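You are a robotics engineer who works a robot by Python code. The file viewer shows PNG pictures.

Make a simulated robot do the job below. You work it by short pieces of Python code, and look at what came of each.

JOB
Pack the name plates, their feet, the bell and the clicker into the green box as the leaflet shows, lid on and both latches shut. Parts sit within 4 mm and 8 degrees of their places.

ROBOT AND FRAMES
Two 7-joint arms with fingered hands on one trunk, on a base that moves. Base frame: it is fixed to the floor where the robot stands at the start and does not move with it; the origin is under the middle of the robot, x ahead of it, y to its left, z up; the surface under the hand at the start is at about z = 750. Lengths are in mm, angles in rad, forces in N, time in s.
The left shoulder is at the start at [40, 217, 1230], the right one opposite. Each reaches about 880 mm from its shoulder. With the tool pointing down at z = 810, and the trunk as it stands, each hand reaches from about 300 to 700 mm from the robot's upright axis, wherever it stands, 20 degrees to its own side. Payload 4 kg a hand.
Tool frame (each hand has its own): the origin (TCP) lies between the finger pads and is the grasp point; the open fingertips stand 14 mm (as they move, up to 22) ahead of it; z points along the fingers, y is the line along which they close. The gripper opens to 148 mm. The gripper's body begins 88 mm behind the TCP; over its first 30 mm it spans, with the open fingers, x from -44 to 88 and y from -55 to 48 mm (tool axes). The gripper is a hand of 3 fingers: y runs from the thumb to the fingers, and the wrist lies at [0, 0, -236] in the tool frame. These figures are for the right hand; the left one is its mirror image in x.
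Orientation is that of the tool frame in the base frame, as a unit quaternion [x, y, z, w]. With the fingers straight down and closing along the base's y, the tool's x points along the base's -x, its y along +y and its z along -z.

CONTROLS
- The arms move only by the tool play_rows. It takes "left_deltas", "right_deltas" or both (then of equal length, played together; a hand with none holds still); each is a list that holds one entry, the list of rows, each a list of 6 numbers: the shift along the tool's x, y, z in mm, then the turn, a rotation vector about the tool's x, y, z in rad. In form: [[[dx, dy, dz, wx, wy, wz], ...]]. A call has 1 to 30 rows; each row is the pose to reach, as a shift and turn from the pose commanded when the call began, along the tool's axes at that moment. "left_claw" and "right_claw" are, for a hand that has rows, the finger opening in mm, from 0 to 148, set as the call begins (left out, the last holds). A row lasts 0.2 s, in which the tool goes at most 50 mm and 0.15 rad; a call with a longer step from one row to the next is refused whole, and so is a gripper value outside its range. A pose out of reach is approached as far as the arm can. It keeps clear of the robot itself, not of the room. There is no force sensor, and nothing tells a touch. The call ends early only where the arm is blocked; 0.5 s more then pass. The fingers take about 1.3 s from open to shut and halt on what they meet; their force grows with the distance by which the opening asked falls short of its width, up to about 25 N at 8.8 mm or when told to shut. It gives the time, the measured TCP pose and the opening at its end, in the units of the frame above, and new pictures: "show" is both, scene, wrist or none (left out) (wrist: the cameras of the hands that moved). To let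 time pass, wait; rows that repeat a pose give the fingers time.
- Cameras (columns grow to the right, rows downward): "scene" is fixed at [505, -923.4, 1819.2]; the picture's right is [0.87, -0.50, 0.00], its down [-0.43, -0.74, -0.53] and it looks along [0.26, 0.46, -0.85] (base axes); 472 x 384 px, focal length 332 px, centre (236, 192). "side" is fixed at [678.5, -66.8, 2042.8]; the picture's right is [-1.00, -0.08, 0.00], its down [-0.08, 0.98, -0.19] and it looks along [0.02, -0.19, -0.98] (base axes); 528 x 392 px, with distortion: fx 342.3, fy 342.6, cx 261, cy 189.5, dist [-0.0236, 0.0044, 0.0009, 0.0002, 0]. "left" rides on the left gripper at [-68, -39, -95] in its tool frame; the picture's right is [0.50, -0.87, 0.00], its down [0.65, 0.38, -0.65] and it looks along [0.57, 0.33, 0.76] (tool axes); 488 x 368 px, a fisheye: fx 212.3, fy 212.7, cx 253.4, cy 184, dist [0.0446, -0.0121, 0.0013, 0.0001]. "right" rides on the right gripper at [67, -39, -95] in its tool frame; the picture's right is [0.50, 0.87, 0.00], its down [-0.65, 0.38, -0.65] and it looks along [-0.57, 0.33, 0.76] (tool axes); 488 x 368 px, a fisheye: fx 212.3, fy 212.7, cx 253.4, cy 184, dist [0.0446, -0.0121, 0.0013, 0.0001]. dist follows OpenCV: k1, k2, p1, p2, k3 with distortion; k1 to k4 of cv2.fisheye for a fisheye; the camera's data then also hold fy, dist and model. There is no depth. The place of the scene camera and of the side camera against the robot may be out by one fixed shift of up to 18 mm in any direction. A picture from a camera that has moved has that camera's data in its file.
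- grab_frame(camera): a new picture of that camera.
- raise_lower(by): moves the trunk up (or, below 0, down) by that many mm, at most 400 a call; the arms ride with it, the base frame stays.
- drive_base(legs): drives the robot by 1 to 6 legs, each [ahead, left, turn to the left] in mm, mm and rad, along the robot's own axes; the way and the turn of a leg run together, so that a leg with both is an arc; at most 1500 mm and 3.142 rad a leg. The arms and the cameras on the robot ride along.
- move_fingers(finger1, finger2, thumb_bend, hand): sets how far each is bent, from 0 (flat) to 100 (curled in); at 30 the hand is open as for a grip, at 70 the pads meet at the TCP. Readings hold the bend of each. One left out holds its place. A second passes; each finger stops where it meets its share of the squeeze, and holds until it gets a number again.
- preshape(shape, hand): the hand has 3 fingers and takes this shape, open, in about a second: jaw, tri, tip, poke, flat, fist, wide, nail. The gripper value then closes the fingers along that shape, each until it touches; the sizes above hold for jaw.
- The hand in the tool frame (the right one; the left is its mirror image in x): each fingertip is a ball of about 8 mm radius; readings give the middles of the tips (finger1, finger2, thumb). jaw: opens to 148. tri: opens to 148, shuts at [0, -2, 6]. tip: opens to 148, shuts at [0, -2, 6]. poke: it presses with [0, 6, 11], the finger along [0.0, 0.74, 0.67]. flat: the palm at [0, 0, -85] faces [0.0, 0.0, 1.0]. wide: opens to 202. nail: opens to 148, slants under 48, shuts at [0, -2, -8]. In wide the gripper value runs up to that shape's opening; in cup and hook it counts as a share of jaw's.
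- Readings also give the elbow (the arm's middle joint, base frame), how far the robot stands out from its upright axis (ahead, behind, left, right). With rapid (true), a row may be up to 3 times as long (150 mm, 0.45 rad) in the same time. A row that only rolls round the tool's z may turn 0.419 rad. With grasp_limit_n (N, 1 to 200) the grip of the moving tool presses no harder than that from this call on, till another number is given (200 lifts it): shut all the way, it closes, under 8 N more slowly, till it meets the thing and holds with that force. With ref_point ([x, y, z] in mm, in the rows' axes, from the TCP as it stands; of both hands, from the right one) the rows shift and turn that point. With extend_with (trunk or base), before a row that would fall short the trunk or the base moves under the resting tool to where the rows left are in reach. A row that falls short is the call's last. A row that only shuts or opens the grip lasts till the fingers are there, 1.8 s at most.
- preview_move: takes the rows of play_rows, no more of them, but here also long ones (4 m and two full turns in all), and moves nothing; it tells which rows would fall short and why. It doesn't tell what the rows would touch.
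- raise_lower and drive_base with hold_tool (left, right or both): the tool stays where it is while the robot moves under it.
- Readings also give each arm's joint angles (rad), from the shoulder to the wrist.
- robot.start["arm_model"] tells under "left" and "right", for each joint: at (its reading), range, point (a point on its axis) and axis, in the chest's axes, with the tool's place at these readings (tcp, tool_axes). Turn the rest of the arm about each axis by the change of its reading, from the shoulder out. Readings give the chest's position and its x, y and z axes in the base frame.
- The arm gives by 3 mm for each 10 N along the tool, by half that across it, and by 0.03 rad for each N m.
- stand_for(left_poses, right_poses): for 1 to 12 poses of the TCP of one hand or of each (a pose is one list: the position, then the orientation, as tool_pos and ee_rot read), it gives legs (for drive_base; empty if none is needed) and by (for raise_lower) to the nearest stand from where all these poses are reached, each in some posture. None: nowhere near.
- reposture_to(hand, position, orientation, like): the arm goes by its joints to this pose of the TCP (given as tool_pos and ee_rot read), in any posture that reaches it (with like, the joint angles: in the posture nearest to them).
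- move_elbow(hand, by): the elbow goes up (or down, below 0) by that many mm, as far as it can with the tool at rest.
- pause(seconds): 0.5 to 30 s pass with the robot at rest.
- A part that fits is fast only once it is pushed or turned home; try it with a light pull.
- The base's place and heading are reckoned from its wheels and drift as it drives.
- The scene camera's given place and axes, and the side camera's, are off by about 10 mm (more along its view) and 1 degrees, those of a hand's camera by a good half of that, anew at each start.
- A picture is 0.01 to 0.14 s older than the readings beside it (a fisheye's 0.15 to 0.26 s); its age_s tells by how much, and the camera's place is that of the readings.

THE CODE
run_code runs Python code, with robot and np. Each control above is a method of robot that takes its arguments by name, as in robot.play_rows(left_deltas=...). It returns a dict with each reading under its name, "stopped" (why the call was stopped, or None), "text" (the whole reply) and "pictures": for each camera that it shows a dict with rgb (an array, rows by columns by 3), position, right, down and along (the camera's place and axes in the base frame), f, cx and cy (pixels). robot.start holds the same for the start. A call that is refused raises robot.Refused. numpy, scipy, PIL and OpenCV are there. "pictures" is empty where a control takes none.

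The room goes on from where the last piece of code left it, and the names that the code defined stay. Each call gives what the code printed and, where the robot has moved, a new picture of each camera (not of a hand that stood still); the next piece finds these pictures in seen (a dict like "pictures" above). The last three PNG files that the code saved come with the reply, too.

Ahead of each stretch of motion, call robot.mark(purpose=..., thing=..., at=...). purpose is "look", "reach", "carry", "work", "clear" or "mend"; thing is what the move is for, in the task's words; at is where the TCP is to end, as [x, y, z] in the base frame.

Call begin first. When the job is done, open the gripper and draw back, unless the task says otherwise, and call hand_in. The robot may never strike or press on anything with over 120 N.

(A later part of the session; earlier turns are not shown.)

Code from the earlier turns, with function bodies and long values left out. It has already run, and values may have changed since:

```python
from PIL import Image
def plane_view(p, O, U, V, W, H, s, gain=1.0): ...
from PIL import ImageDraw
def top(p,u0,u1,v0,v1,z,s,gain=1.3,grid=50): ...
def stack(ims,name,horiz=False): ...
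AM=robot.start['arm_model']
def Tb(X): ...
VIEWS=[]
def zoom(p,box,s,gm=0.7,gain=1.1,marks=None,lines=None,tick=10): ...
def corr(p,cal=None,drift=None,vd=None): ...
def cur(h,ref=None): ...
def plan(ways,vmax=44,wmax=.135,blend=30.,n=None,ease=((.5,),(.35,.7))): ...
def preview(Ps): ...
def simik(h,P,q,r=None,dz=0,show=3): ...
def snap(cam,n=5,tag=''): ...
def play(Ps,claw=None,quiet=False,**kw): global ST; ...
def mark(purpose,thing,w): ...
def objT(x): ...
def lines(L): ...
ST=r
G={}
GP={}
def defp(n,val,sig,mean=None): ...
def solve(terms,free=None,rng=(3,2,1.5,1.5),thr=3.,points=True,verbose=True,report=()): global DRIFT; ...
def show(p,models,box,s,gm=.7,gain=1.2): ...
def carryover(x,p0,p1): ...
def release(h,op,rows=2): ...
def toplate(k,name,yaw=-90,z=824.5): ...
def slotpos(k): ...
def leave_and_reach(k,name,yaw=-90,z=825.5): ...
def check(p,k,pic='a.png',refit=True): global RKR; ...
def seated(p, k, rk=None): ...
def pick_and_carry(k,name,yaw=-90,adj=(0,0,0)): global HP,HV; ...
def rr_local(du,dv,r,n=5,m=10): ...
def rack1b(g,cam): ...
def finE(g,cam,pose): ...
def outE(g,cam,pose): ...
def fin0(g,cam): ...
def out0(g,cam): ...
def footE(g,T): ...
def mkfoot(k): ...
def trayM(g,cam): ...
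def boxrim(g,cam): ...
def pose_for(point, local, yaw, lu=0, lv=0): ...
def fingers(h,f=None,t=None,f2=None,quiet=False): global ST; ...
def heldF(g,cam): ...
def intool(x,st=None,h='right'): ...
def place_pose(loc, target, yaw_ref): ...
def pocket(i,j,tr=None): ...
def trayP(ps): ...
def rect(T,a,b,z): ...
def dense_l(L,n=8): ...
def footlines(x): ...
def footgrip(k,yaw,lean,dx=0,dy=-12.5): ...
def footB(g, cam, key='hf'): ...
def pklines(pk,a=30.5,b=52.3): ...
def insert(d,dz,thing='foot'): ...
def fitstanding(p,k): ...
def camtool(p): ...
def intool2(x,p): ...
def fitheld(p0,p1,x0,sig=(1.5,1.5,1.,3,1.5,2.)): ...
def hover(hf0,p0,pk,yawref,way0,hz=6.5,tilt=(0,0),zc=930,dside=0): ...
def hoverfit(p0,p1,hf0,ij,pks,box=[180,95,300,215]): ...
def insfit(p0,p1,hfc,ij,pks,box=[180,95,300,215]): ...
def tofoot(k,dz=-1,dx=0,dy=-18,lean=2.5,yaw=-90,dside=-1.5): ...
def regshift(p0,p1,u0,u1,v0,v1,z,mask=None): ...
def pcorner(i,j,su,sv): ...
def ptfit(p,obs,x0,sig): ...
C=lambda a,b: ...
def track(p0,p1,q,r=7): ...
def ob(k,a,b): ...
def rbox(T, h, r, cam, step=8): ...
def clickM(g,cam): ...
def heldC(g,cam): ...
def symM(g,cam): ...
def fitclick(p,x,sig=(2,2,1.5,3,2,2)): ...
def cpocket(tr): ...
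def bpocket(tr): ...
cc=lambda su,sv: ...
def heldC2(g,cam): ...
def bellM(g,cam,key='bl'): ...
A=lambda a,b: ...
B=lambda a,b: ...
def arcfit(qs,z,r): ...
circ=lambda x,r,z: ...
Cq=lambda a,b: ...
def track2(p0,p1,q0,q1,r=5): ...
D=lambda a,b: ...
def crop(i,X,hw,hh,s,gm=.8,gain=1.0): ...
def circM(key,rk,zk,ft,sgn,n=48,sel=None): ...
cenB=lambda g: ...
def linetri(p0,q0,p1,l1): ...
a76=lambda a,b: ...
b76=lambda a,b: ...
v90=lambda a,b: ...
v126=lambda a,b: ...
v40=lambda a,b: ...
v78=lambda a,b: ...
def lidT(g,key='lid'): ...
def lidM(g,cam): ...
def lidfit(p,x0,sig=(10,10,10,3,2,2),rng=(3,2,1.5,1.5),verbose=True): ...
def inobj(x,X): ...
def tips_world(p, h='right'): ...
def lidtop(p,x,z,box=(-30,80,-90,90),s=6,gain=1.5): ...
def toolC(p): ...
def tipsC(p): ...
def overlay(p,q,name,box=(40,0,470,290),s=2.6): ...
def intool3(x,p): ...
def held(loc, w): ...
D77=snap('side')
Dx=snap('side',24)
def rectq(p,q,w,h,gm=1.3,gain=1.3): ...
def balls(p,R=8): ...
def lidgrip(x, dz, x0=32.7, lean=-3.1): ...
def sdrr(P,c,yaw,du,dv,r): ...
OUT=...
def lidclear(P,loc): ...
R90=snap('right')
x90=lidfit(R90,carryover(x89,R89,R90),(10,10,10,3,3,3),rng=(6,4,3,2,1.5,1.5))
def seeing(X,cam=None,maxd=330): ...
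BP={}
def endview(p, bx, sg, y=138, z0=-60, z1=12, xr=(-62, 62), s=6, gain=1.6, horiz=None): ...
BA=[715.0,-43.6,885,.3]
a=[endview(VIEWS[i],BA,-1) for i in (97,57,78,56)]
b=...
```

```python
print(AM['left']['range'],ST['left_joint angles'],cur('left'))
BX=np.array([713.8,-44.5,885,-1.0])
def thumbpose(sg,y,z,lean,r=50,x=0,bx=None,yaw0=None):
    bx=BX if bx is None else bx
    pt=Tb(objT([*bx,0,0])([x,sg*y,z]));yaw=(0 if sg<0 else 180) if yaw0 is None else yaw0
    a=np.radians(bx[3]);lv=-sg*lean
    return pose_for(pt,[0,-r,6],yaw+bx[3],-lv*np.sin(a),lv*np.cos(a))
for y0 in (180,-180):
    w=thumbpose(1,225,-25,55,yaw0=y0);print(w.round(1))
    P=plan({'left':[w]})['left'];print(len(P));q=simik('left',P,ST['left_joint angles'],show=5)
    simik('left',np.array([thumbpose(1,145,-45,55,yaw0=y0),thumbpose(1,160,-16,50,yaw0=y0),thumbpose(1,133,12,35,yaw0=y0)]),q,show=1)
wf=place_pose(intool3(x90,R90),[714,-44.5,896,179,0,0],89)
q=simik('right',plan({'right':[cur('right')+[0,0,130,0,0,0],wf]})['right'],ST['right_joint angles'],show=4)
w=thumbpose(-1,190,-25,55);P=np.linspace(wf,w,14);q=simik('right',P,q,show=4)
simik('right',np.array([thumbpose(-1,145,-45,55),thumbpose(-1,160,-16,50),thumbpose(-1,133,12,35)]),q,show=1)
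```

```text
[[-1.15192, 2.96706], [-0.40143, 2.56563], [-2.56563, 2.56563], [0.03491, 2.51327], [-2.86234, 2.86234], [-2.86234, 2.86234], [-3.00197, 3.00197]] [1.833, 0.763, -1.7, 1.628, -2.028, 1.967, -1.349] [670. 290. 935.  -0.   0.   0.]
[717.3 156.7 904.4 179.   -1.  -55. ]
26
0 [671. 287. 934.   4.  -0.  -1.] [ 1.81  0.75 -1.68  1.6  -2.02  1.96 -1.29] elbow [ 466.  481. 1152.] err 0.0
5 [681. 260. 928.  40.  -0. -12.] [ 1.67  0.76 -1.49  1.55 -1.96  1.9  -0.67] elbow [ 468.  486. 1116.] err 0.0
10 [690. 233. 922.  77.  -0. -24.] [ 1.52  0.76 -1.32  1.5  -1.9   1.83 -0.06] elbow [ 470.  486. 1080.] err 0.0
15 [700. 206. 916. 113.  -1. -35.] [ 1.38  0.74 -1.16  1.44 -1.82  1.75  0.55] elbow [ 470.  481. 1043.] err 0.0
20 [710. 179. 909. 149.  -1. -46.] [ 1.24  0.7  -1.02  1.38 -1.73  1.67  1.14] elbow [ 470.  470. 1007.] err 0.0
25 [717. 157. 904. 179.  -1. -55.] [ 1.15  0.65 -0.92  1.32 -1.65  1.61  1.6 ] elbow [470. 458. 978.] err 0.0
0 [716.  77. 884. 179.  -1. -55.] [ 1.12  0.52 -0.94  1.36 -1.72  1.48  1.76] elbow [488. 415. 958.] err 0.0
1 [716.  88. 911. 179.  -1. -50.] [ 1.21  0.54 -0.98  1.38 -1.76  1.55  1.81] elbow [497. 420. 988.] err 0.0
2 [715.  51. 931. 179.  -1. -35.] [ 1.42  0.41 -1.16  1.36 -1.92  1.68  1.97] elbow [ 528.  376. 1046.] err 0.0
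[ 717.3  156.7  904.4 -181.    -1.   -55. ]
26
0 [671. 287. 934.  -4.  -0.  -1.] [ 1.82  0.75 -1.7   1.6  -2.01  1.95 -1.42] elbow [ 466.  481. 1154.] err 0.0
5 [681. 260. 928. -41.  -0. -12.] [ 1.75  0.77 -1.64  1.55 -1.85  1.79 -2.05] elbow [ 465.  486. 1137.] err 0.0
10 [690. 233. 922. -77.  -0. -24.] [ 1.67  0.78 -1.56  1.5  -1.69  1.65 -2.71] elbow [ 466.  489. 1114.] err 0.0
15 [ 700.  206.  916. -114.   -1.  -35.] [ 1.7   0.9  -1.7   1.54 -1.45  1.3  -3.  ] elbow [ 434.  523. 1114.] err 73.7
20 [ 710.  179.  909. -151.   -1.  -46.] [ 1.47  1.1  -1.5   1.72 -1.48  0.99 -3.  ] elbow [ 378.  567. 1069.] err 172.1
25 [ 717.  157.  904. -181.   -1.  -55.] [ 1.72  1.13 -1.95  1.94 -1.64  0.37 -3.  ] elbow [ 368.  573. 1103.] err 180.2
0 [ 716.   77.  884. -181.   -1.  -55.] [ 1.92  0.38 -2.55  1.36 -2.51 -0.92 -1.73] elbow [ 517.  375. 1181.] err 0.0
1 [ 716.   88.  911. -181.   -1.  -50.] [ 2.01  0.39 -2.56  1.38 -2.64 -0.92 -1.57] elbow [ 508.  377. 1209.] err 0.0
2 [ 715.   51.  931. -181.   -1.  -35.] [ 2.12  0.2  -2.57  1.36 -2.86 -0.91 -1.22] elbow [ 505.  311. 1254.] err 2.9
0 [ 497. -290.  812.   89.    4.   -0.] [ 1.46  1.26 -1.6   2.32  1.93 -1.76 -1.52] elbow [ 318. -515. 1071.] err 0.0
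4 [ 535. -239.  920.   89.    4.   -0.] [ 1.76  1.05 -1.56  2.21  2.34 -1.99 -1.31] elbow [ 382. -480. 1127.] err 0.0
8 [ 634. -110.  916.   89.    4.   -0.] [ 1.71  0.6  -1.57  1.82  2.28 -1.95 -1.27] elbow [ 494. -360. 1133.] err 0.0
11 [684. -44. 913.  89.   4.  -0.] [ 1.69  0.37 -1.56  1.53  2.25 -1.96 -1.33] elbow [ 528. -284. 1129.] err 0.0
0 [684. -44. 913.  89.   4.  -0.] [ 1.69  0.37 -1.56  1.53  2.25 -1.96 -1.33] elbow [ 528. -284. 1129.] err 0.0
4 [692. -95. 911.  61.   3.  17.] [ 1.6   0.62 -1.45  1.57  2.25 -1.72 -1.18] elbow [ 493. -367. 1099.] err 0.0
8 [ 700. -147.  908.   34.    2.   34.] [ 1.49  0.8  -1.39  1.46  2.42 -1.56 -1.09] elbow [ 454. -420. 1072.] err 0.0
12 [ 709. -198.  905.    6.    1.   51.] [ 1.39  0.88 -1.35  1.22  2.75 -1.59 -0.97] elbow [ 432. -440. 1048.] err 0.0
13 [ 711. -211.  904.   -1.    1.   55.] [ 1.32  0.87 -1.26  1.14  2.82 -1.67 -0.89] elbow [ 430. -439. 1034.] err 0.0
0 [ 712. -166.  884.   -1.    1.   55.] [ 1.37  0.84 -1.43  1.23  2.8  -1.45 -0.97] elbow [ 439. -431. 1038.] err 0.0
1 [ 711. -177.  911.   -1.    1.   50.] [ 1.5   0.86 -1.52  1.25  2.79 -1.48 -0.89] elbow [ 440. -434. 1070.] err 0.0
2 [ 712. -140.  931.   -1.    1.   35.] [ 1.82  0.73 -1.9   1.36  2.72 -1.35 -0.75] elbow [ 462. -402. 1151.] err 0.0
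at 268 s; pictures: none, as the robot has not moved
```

```python
LOC=intool3(x90,R90)
wr=[place_pose(LOC,[u,v,z,179,0,0],89) for u,v,z in [(524,-292,860),(530,-284,912),(640,-140,908),(714,-44.7,897)]]
wl=thumbpose(1,222,-22,55)
Ps=plan({'right':wr,'left':[wl]},vmax=30,wmax=.14,blend=30,ease=((.35,.7),(.35,.7)));print(len(Ps['right']))
for k,w in enumerate(Ps['right']):
    x=held(LOC,w);Q=np.array([Tb(a) for a in objT(x)(OUT)]);print(k,x[:3].round(0),'%.0f'%sdrr(Q[:,:2],BX[:2],-1,186,247,27).min(),end=' | ')
r=preview(Ps)
```

```text
26
0 [ 527. -290.  780.] 16 | 1 [ 526. -290.  793.] 16 | 2 [ 526. -291.  811.] 17 | 3 [ 525. -291.  829.] 18 | 4 [ 525. -291.  847.] 18 | 5 [ 525. -290.  865.] 17 | 6 [ 527. -289.  882.] 15 | 7 [ 530. -284.  899.] 9 | 8 [ 539. -272.  909.] -5 | 9 [ 550. -258.  911.] -22 | 10 [ 561. -244.  911.] -36 | 11 [ 571. -230.  910.] -47 | 12 [ 582. -216.  910.] -60 | 13 [ 593. -201.  910.] -71 | 14 [ 604. -187.  909.] -83 | 15 [ 615. -173.  909.] -92 | 16 [ 626. -159.  908.] -91 | 17 [ 637. -144.  908.] -91 | 18 [ 648. -130.  907.] -82 | 19 [ 659. -116.  905.] -68 | 20 [ 670. -102.  904.] -55 | 21 [681. -88. 902.] -41 | 22 [692. -74. 900.] -29 | 23 [702. -60. 899.] -13 | 24 [710. -50. 898.] -0 | 25 [714. -45. 897.] 5 | every row is in reach
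left fingertips at the last pose, as now bent (base frame): [[715.0, -29.0, 912.0], [746.0, -37.0, 912.0], [735.0, -17.0, 889.0]]
right fingertips at the last pose, as now bent (base frame): [[633.0, -217.0, 912.0], [640.0, -190.0, 912.0], [691.0, -219.0, 911.0]]
at 268 s; pictures: scene, side
```

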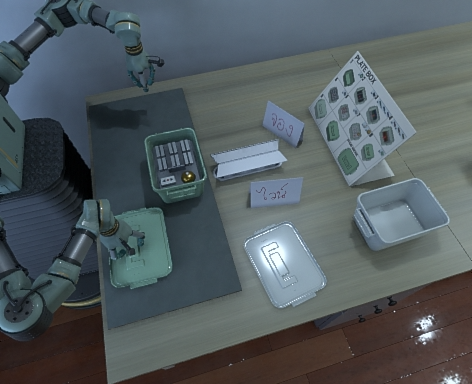

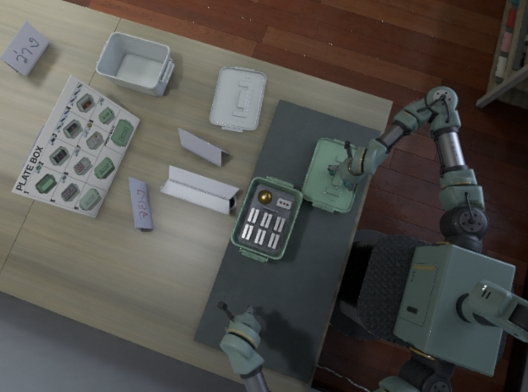

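```python
mark('carry','lid',Ps['right'][-1])
play(Ps,{'left':84})
R91=snap('right');L30=snap('left');D78=snap('side');S78=snap('scene')
x91=lidfit(R91,carryover(x90,R90,R91),(10,10,10,3,3,3),rng=(4,3,2,1.5,1.5))
print(inobj(x91,tipsC(R91)).round(1),intool3(x91,R91)[0].round(1))
show(R91,[lidM],[40,0,470,290],2.6,.8,1.2).save('a.png')
G['box']=BX.copy();show(L30,[lidM,boxrim],[0,0,488,368],2.4,.9,1.1).save('b.png')
```

```text
right at [683.7 -45.1 914.9  89.3   4.   -0.4] cmd-err [-0.1 -0.7  0.5  0.2  0.  -0.1] open 52.7 bend [65.0, 65.0, 53.0] 
   tips [[13.1, 17.7, 0.4], [-13.7, 18.3, 0.4], [-0.2, -39.6, 6.2]] q [ 1.69  0.38 -1.55  1.56  2.26 -1.97 -1.31] elbow [ 531. -288. 1131.]
left at [716.7 155.8 908.3 179.1  -0.9 -55. ] cmd-err [-0.6  2.1  0.9  0.1  0.1 -0. ] open 83.6 bend [47.0, 47.0, 48.0] 
   tips [[-43.3, 25.3, 5.2], [42.8, 25.2, 5.6], [-0.4, -50.6, 5.9]] q [ 1.15  0.67 -0.92  1.37 -1.64  1.59  1.64] elbow [468. 462. 983.]
t 274.7 stopped None chest z 1088.2
res 172/lidM:57:0.14
lid [714.83 -43.92 896.5  179.16   0.05   0.69] +- [0.28 0.23 0.07 0.08 0.08 0.19]
[[ 48.3  13.4  15.5]
 [ 49.  -13.4  15.3]
 [ -9.2   0.   14.3]] [ -0.3 -29.2  19.7]
at 275 s; pictures: scene, right, left, side, a.png, b.png
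```

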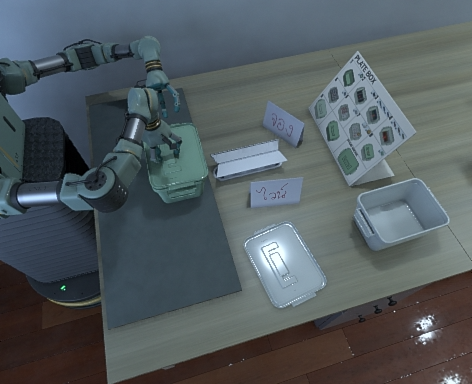

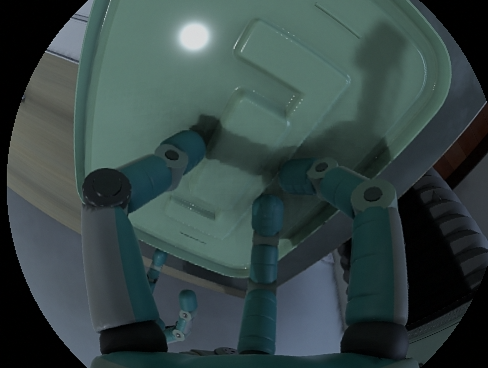

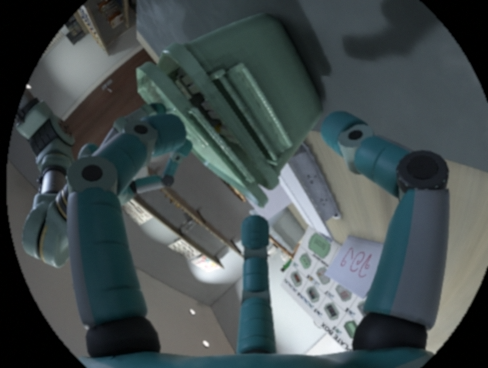

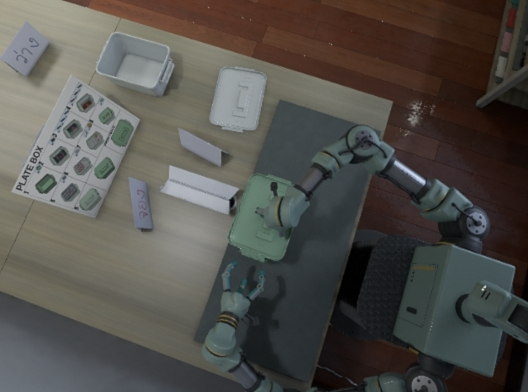

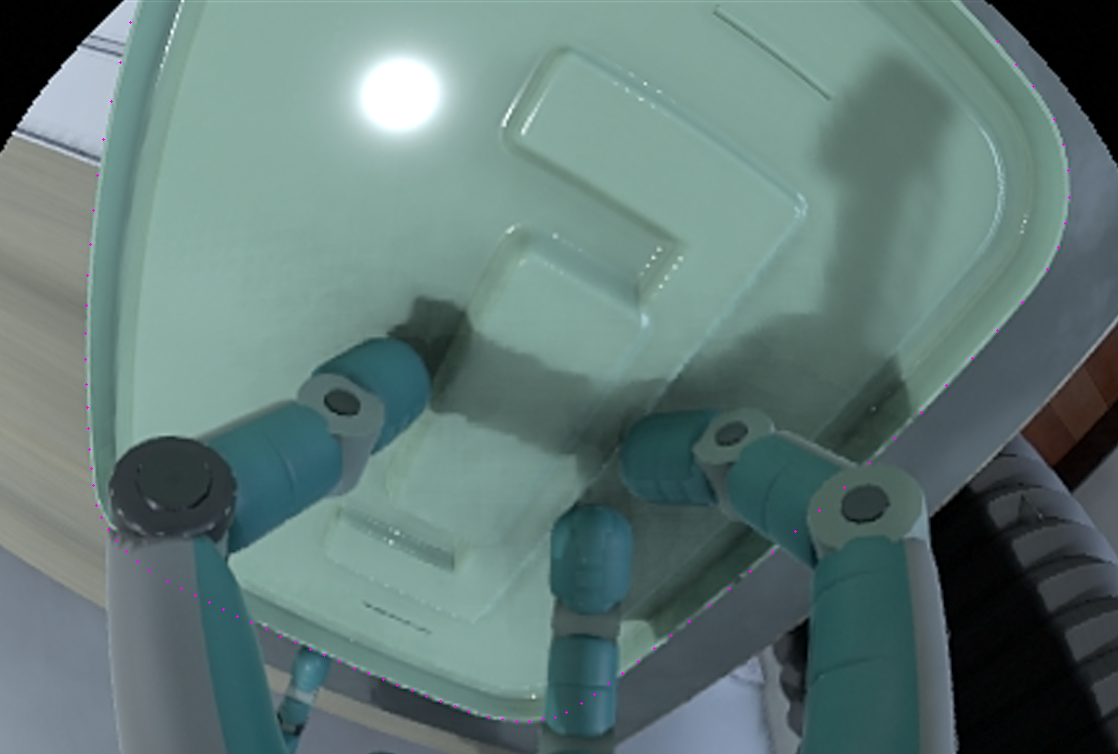

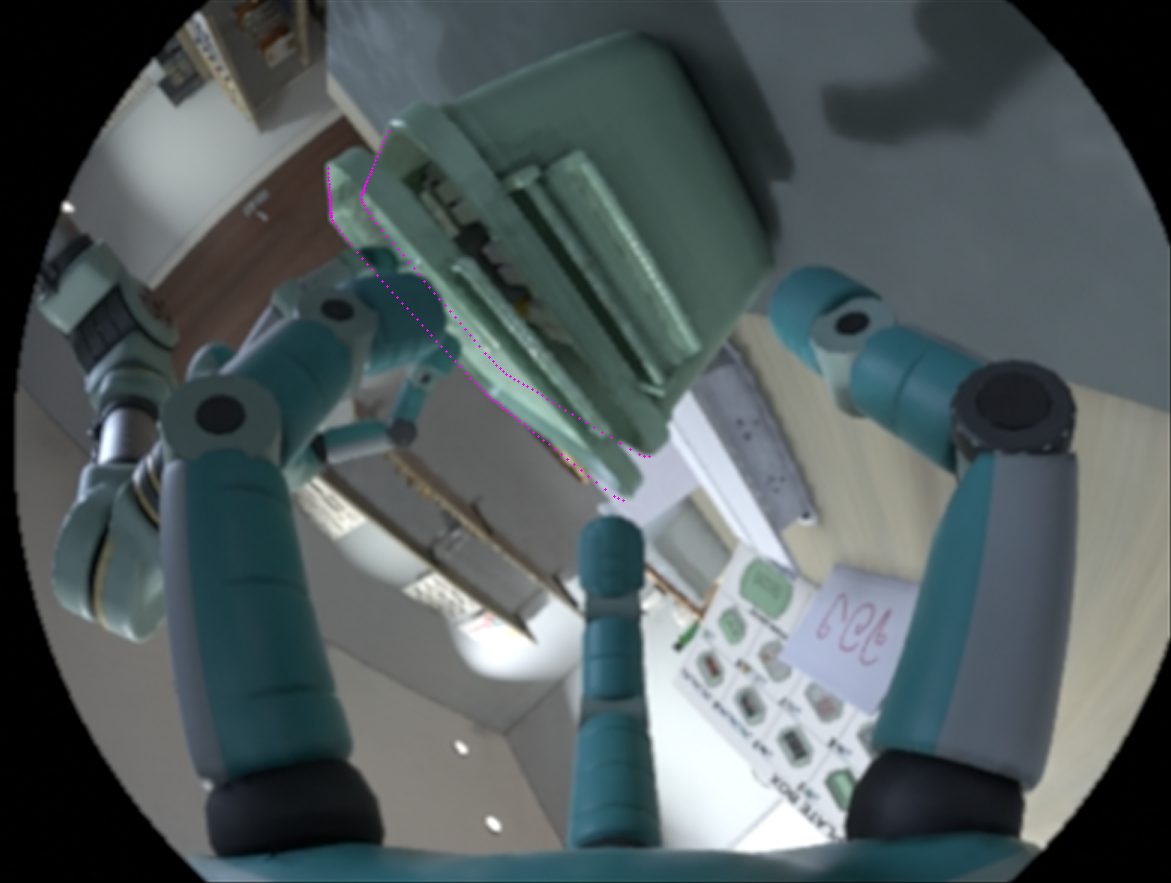

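```python
L30=snap('left',12)
def endfull(p,bx,sg,y,z0=-50,z1=40,xr=(-115,115),s=6,gain=1.8,models=()):
    im=endview(p,bx,sg,y,z0,z1,xr,s,gain);d=ImageDraw.Draw(im);c=corr(p);ol=inobj([*bx,0,0],c['position'])
    for Pw,col in models:
        Q=inobj([*bx,0,0],Pw);t=(sg*y-ol[1])/(Q[:,1]-ol[1]);Q=ol+(Q-ol)*t[:,None]
        for a in Q: X,Y=(a[0]-xr[0])*s,(z1-a[2])*s;d.ellipse([X-1,Y-1,X+1,Y+1],fill=col)
    return im
def ring(x,du,dv,r,z,sg=None):
    P=np.concatenate([P for P,N in rr_local(du,dv,r,15,20)])+[0,0,z];return objT(x)(P)
def half(Pw,bx,sg): return Pw[sg*inobj([*bx,0,0],Pw)[:,1]>85]
def models(xl,bx,sg):
    return [(half(ring(xl,194,256.7,30.4,0),bx,sg),(255,0,255)),(half(ring(xl,194,256.7,30.4,10.5),bx,sg),(255,0,255)),(half(ring([*bx,0,0],185.8,246.8,27.3,-2.5),bx,sg),(255,255,0)),(half(ring([*bx,0,0],185.8,246.8,27.3,-10),bx,sg),(255,255,0))]
stack([endfull(L30,BX,1,123),endfull(L30,BX,1,123,models=models(x91,BX,1))],'a.png',False)
ims=[top(corr(p),600,830,-210,120,z,3.6,1.3,grid=0) for p,z in ((D77,884),(D78,908))]
for im in ims:
    d=ImageDraw.Draw(im)
    for du,dv,r,col in ((185.8,246.8,27.3,(255,255,0)),) if im is ims[0] else ((194,256.7,30.4,(255,0,255)),):
        for a in ring([*BX,0,0],du,dv,r,0): a=Tb(a);X,Y=(120-a[1])*3.6,(830-a[0])*3.6;d.ellipse([X-1,Y-1,X+1,Y+1],fill=col)
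stack(ims,'b.png',False)
```

```text
at 275 s; pictures: a.png, b.png
```

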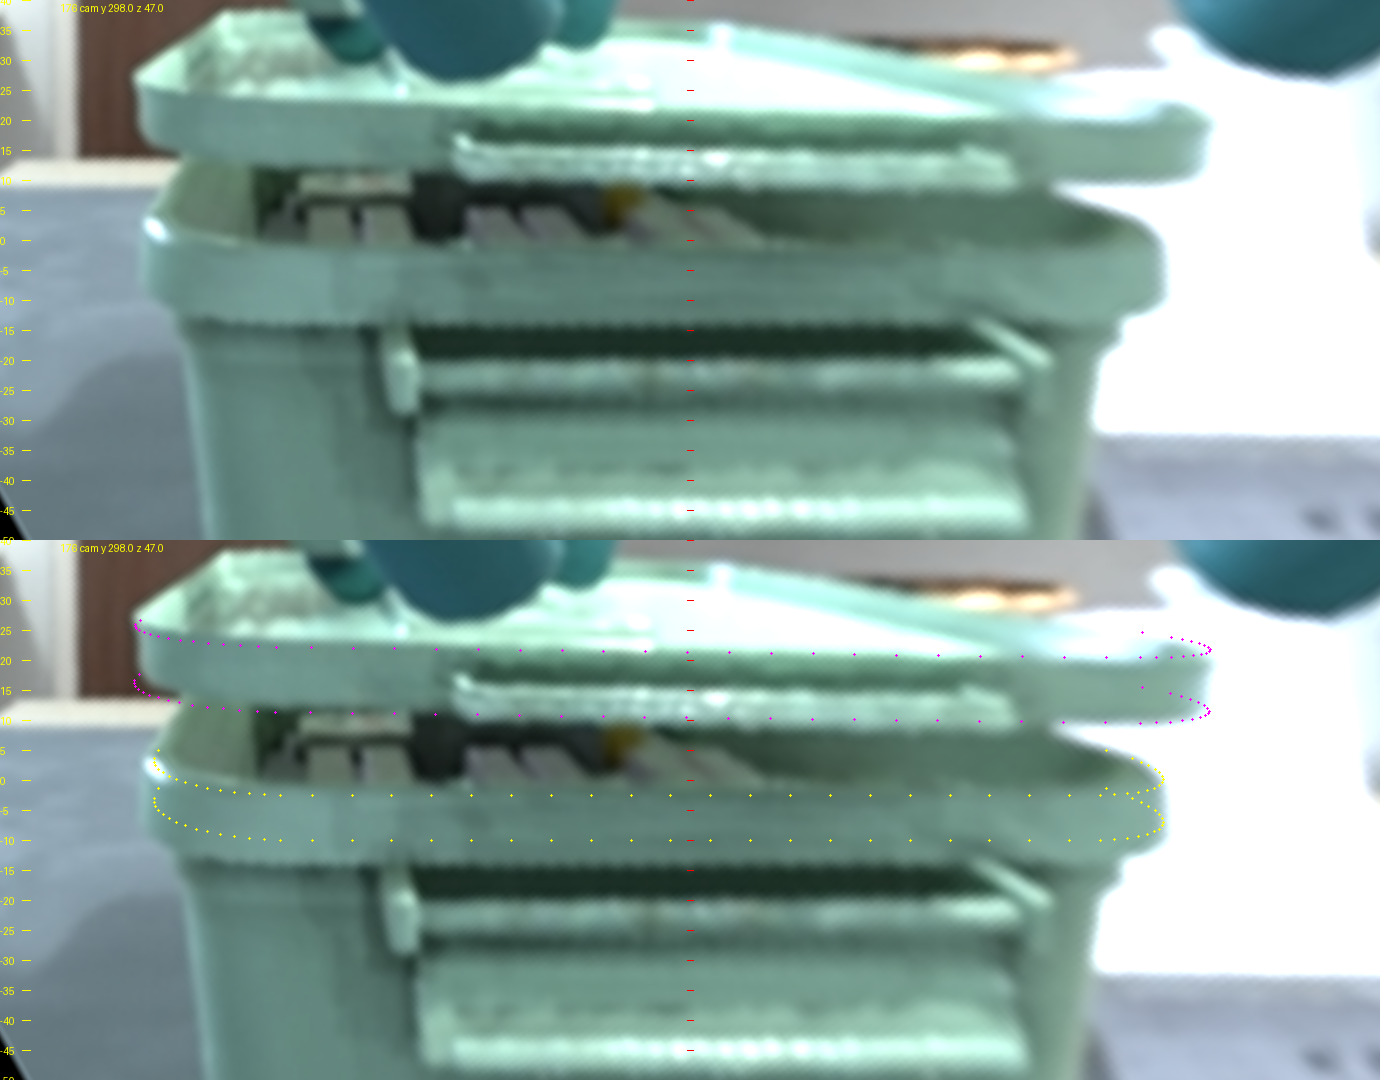

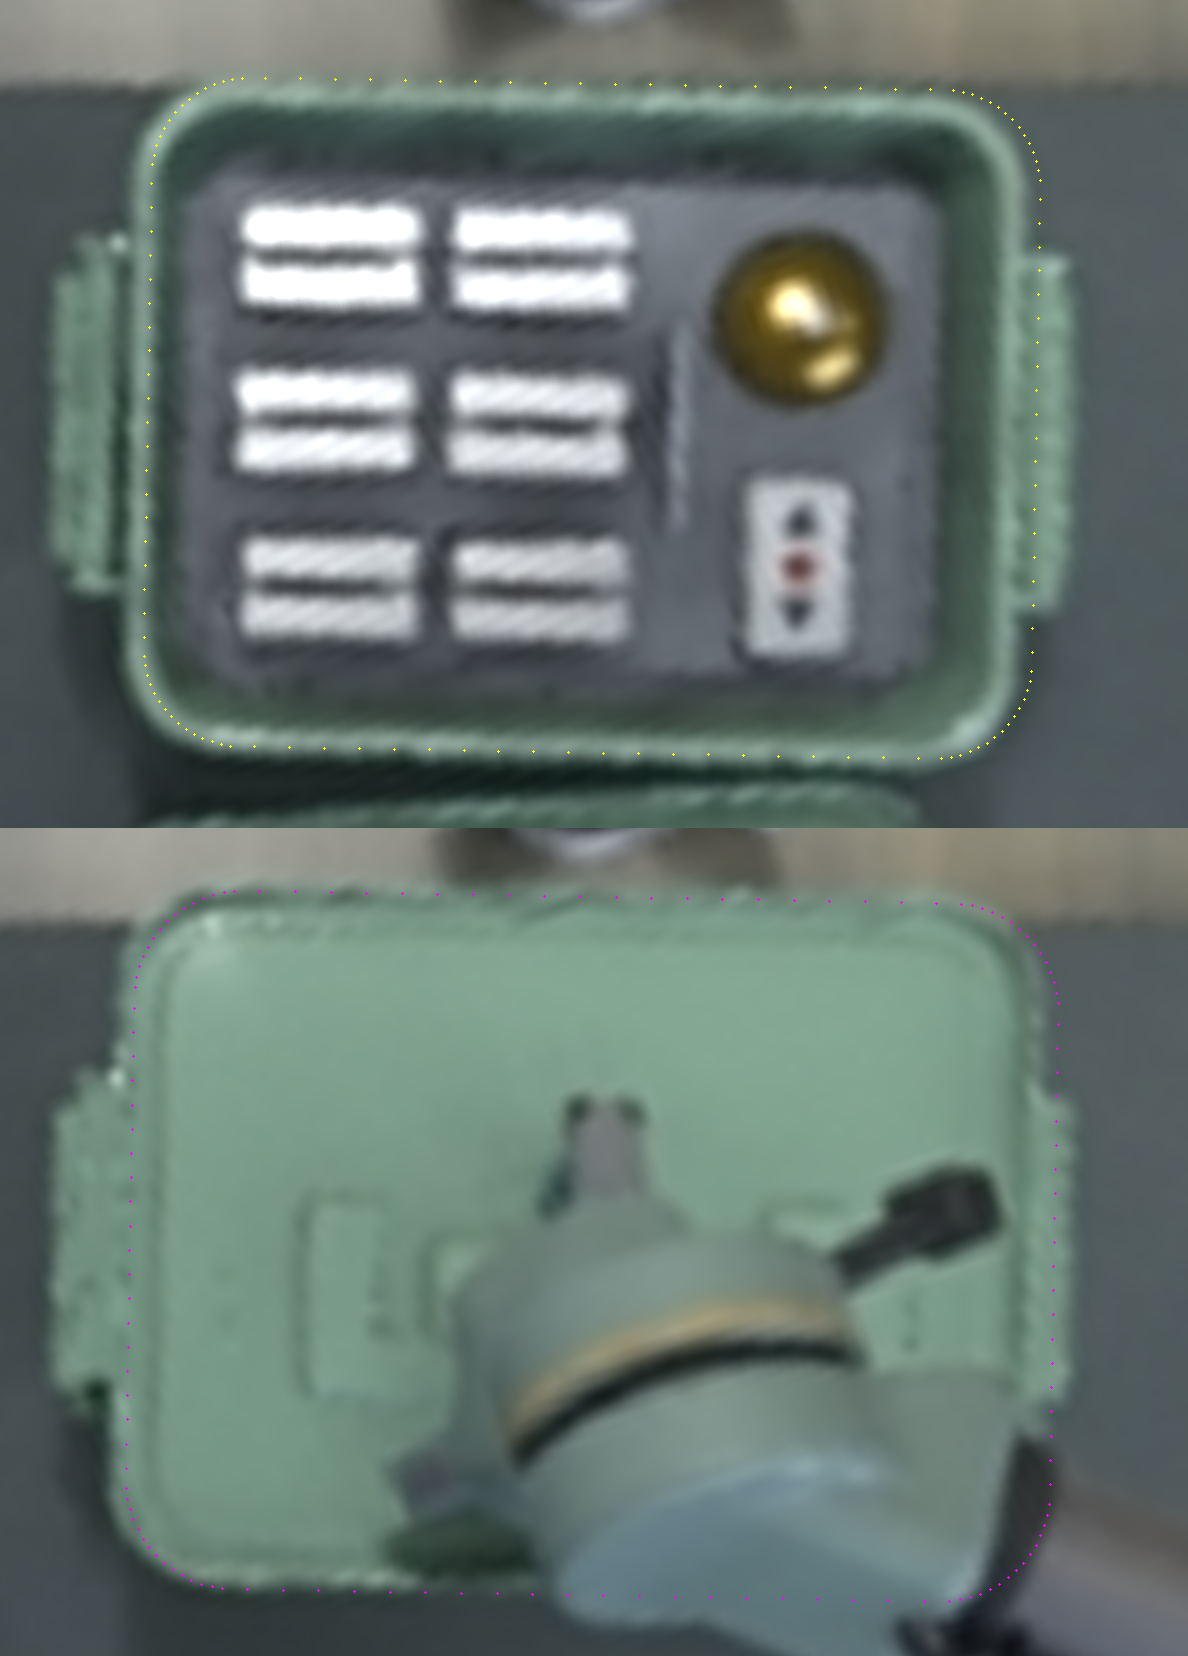

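```python
LOC=intool3(x91,R91)
c=cur('right');now=held(LOC,c);print(now.round(2),x91.round(2))
# keep the present command-to-reality offset: shift the commanded lid pose by (wanted - seen)
want=np.array([x91[0]-2.4,x91[1]-.3,887.3,179.0,0,0]);tg=now+(want-x91);print(tg.round(2))
w=place_pose(LOC,tg,89);print((w-c).round(2))
play({'right':np.array([c+(w-c)*[.7,.7,.35,.7,.7,.7],c+(w-c)*[1,1,.75,1,1,1],w])})
R92=snap('right');L31=snap('left',12);D79=snap('side',10)
x92=lidfit(R92,carryover(x91,R91,R92),(10,10,10,3,3,3))
stack([endfull(L31,BX,1,123,-30,30,gain=1.5),endfull(L31,BX,1,123,-30,30,gain=1.5,models=models(x92,BX,1))],'a.png',False)
```

```text
[714.33 -44.65 896.76 178.97   0.09   0.75] [714.83 -43.92 896.5  179.16   0.05   0.69]
[711.93 -44.95 887.56 178.82   0.03   0.05]
[-2.61 -0.2  -9.57 -0.16  0.69 -0.07]
right at [681.6 -44.  905.3  88.8   4.5  -0.5] cmd-err [ 0.4  0.6  0.5 -0.2 -0.2 -0.1] open 52.7 bend [65.0, 65.0, 53.0] 
   tips [[13.1, 17.7, 0.4], [-13.7, 18.3, 0.4], [-0.2, -39.6, 6.2]] q [ 1.68  0.39 -1.56  1.59  2.23 -1.96 -1.29] elbow [ 529. -290. 1127.]
t 275.8 stopped None chest z 1088.2
res 177/lidM:57:0.16
lid [712.3  -45.29 888.39 178.64  -0.15   0.36] +- [0.27 0.21 0.07 0.08 0.07 0.18]
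at 276 s; pictures: scene, right, side, a.png
```

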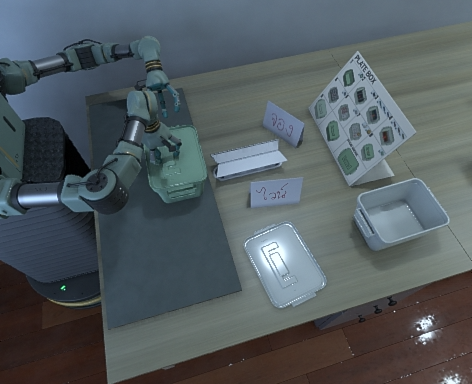

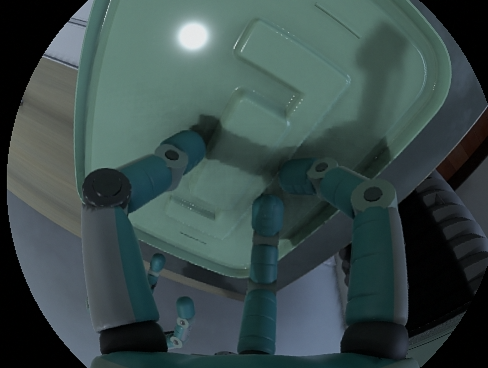

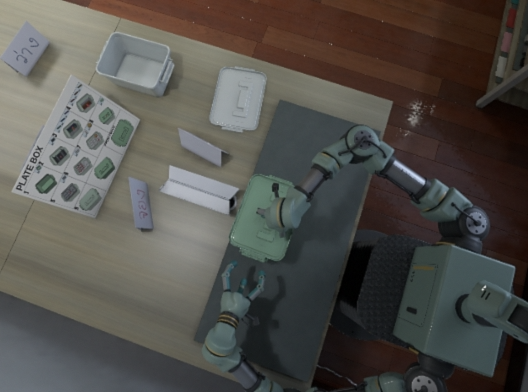

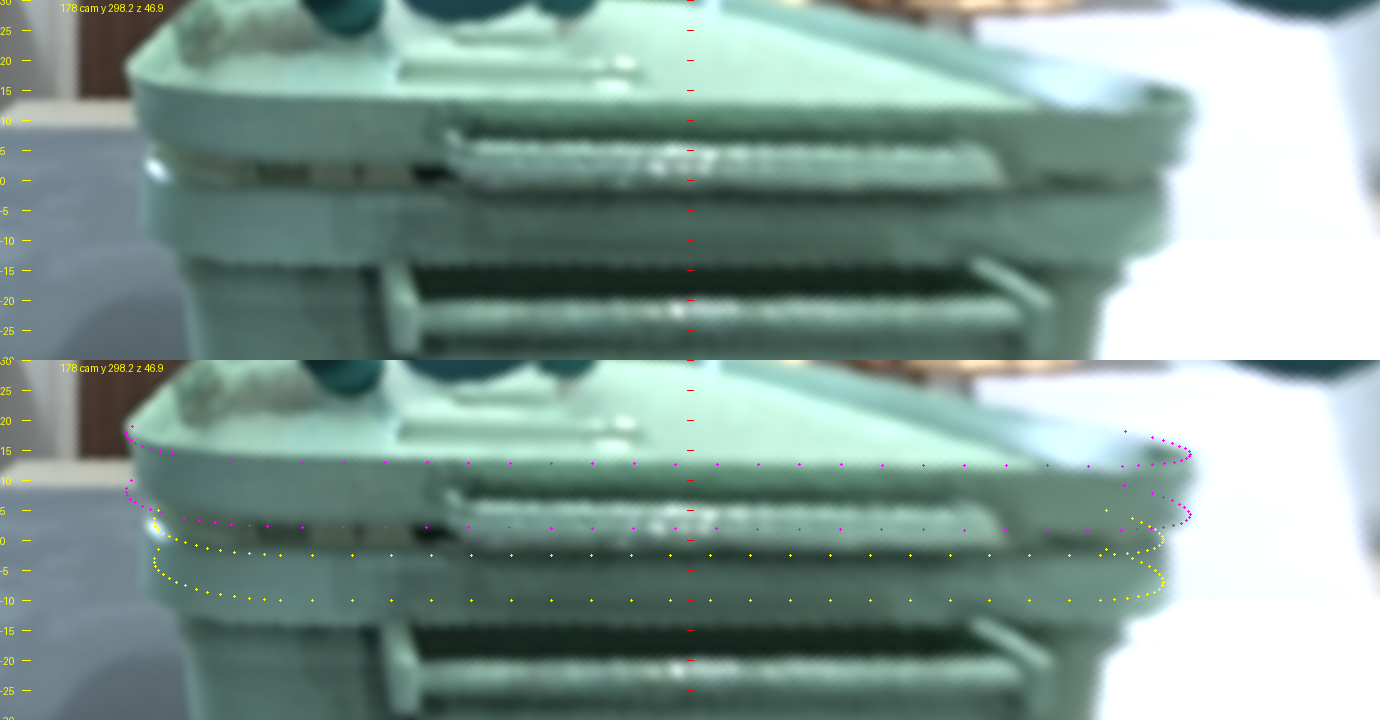

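```python
def lidM2(g,cam):
    L,vis=lidM(g,cam);P=np.concatenate(lines(L));Q=np.array([Tb(a) for a in P]);return L,vis&~((Q[:,0]<690)&(Q[:,1]<-10))&~((np.abs(Q[:,0]-713)<58)&(np.abs(Q[:,1]+44)>110))&~((Q[:,0]>790)&(Q[:,1]<0)&(Q[:,1]>-125))
def boxrim2(g,cam):
    L,vis=boxrim(g,cam);P=np.concatenate(lines(L));Q=np.array([Tb(a) for a in P]);return L,vis&~((Q[:,0]<690)&(Q[:,1]<-10))&~((np.abs(Q[:,0]-713)<58)&(np.abs(Q[:,1]+44)>110))
defp('box',[712,-40,885,-1],[6,6,.01,2]);solve([(Dx,boxrim,['box'])],free=['box'],points=False,thr=5,rng=(2,1.5,1));bS=G['box'].copy()
for p,z in ((D78,896.5),(D79,888)):
    defp('lid',[712,-40,z,179,0,0],[6,6,.01,2,0,0]);solve([(p,lidM2,['lid'])],free=['lid'],points=False,thr=5,rng=(2,1.5,1))
G['box']=bS
stack([show(Dx,[boxrim],[220,165,315,275],8),show(D79,[lidM2],[220,165,315,275],8)],'a.png',True)
```

```text
res 164/boxrim:60:0.12
box [712.22 -40.25 885.    -0.96] +- [0.18 0.35 0.01 0.18]
res 174/lidM2:34:0.20
lid [715.12 -41.3  896.5  179.74   0.     0.  ] +- [0.31 0.46 0.01 0.24 0.   0.  ]
res 179/lidM2:32:0.21
lid [712.88 -41.9  888.   179.13   0.     0.  ] +- [0.31 0.48 0.01 0.25 0.   0.  ]
at 276 s; pictures: a.png
```

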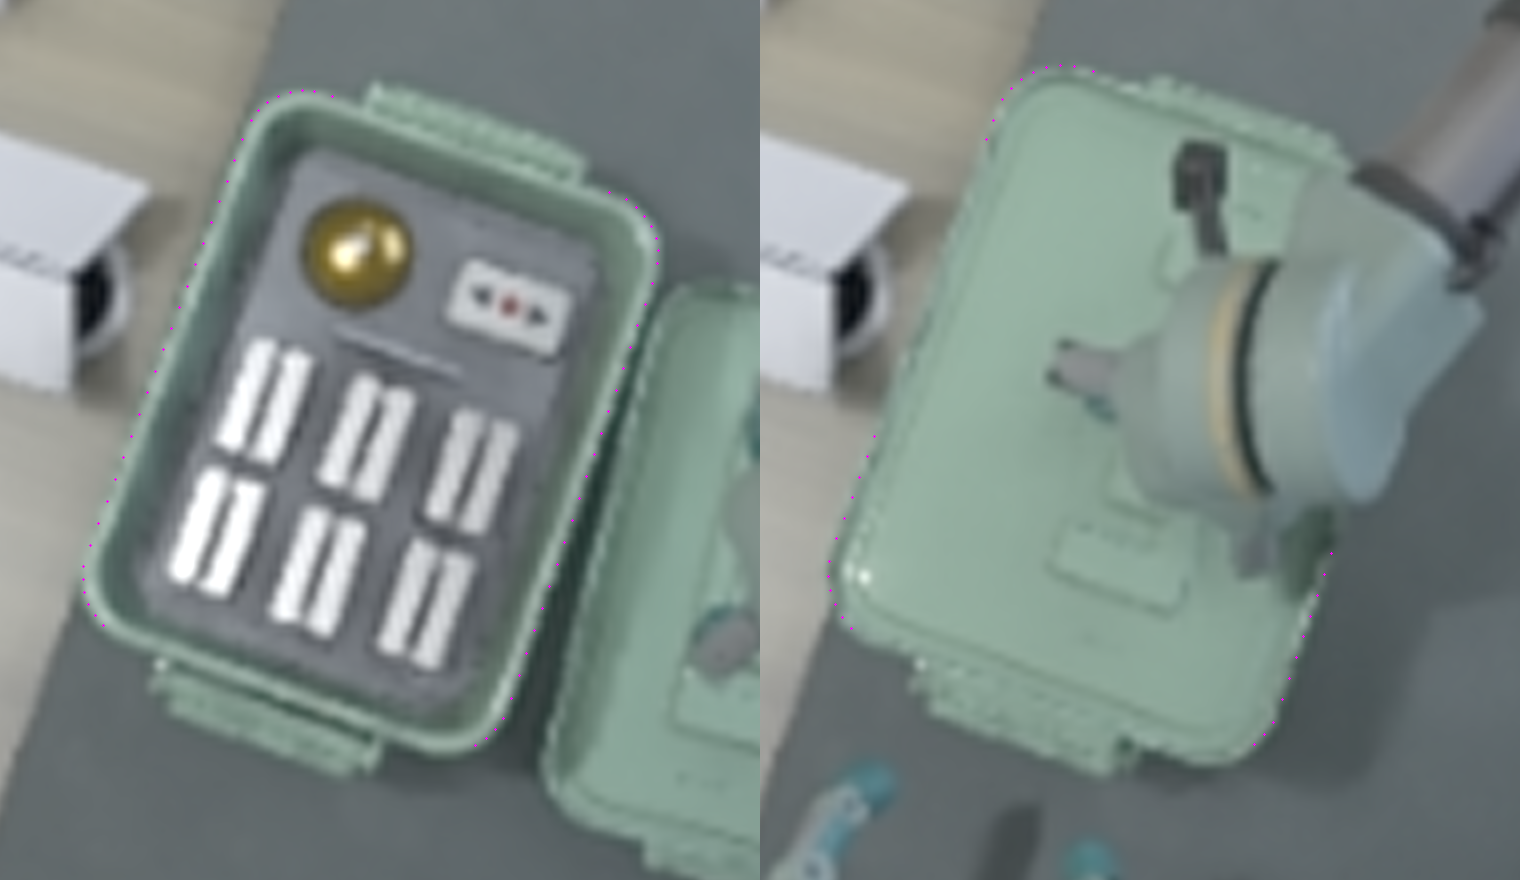

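```python
c=cur('right')
mark('carry','lid',c+[0,.8,-9,0,0,0])
play({'right':np.array([c+[0,.8,-1.5,.1,.2,0],c+[0,.9,-4,.15,.3,0],c+[0,.9,-7,.15,.3,0],c+[0,.9,-9.5,.15,.3,0]])})
R93=snap('right');L32=snap('left',12);S79=snap('scene',10)
x93=lidfit(R93,carryover(x92,R92,R93),(10,10,10,3,3,3));print(inobj(x93,tipsC(R93)).round(1))
stack([endfull(L31,BX,1,123,-30,30,gain=1.5),endfull(L32,BX,1,123,-30,30,gain=1.5)],'a.png',False)
zoom(corr(S79),[135,120,220,215],10,.9,1.1).save('b.png')
```

```text
right at [681.5 -42.1 902.   88.7   5.6  -0.2] cmd-err [ 0.3  1.6  6.7 -0.4  0.6  0.2] open 52.6 bend [65.0, 65.0, 53.0] 
   tips [[11.8, 17.5, 0.6], [-13.0, 17.9, 0.6], [-0.2, -39.6, 6.2]] q [ 1.66  0.39 -1.55  1.61  2.19 -1.94 -1.28] elbow [ 529. -293. 1124.]
t 276.8 stopped None chest z 1088.8
res 180/lidM:59:0.14
lid [712.74 -44.55 885.64 178.46   0.01  -0.9 ] +- [0.27 0.21 0.07 0.08 0.07 0.18]
[[ 48.   12.1  15.1]
 [ 48.5 -12.7  15. ]
 [ -9.3  -0.   14.2]]
at 277 s; pictures: scene, right, side, a.png, b.png
```

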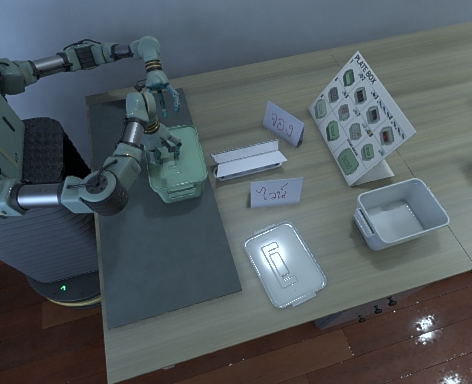

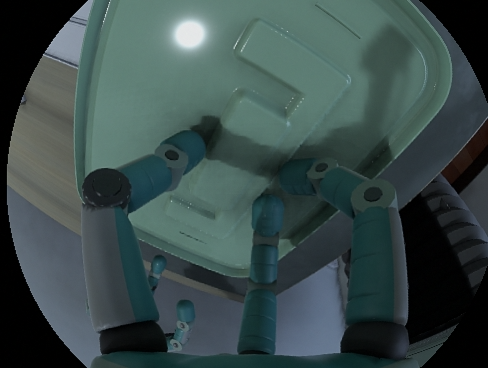

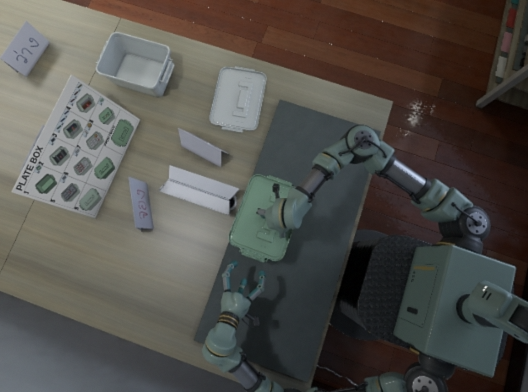

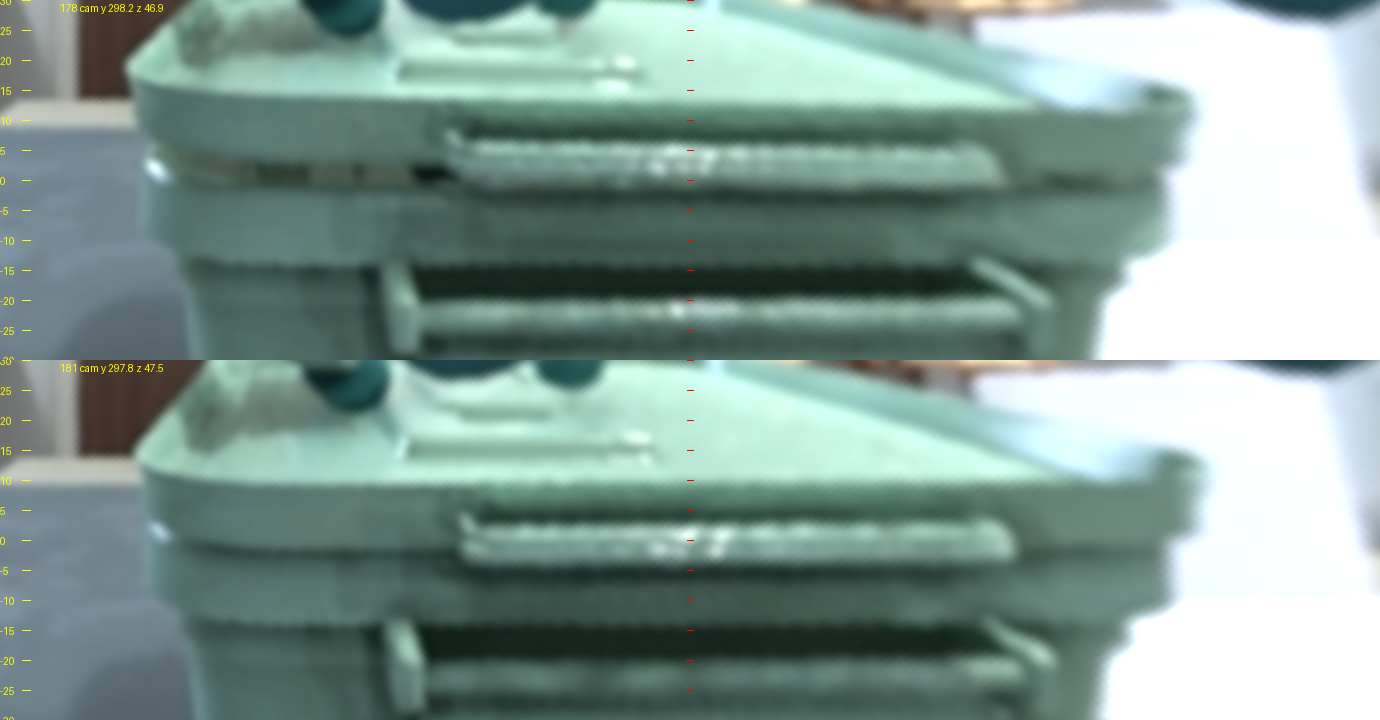

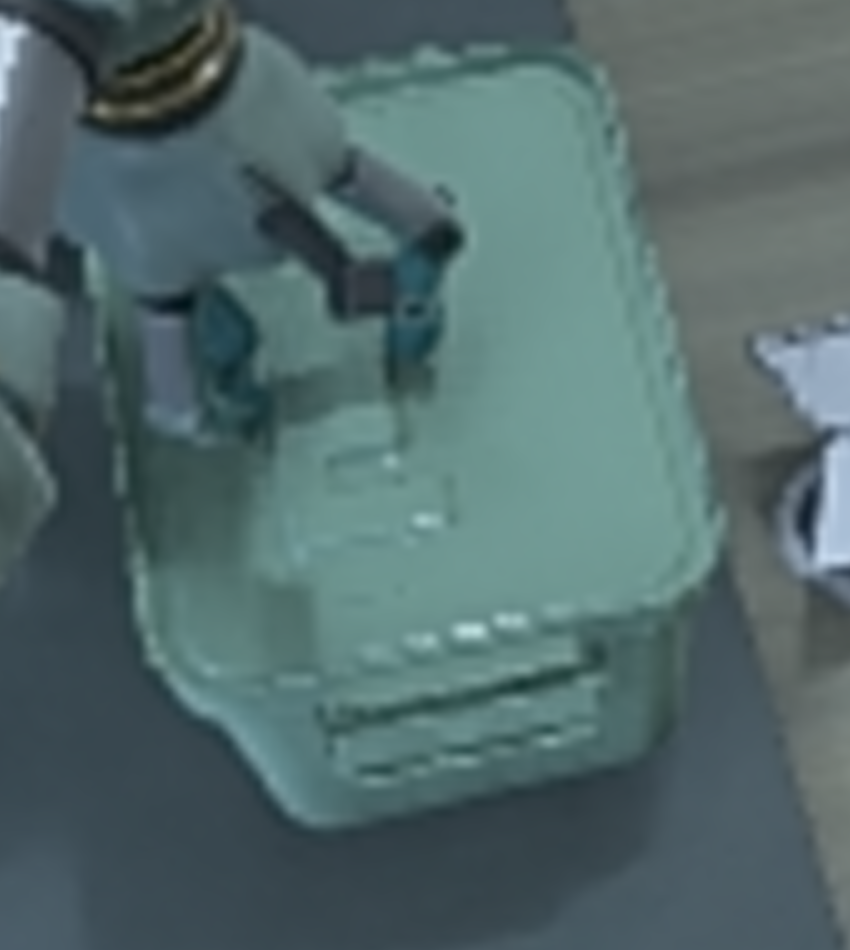

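```python
L32=snap('left',30)
print(inobj([*BX,0,0],corr(L32)['position']))
a=endview(L32,BX,1,137,-40,20,(-60,60),11,1.7)
d=ImageDraw.Draw(a)
for x in range(-55,60,5): d.line([(x+60)*11,a.height-8,(x+60)*11,a.height],fill=(255,255,0));d.text(((x+60)*11-6,a.height-20),str(x),fill=(255,255,0))
b1=endview(L32,BX,1,100,-30,18,(-105,-65),14,1.7);b2=endview(L32,BX,1,113,-30,18,(65,105),14,1.2)
for b,x0 in((b1,-105),(b2,65)):
    d=ImageDraw.Draw(b)
    for x in range(x0,x0+40,5): d.line([(x-x0)*14,b.height-8,(x-x0)*14,b.height],fill=(255,0,0));d.text(((x-x0)*14-6,b.height-20),str(x),fill=(255,0,0))
a.save('a.png');stack([b1,b2],'b.png',True)
lidtop(R93,x93,12,(20,115,20,145),9,1.4).save('c.png')
```

```text
[-64.16106499 297.80386542  47.51884759]
at 277 s; pictures: a.png, b.png, c.png
```

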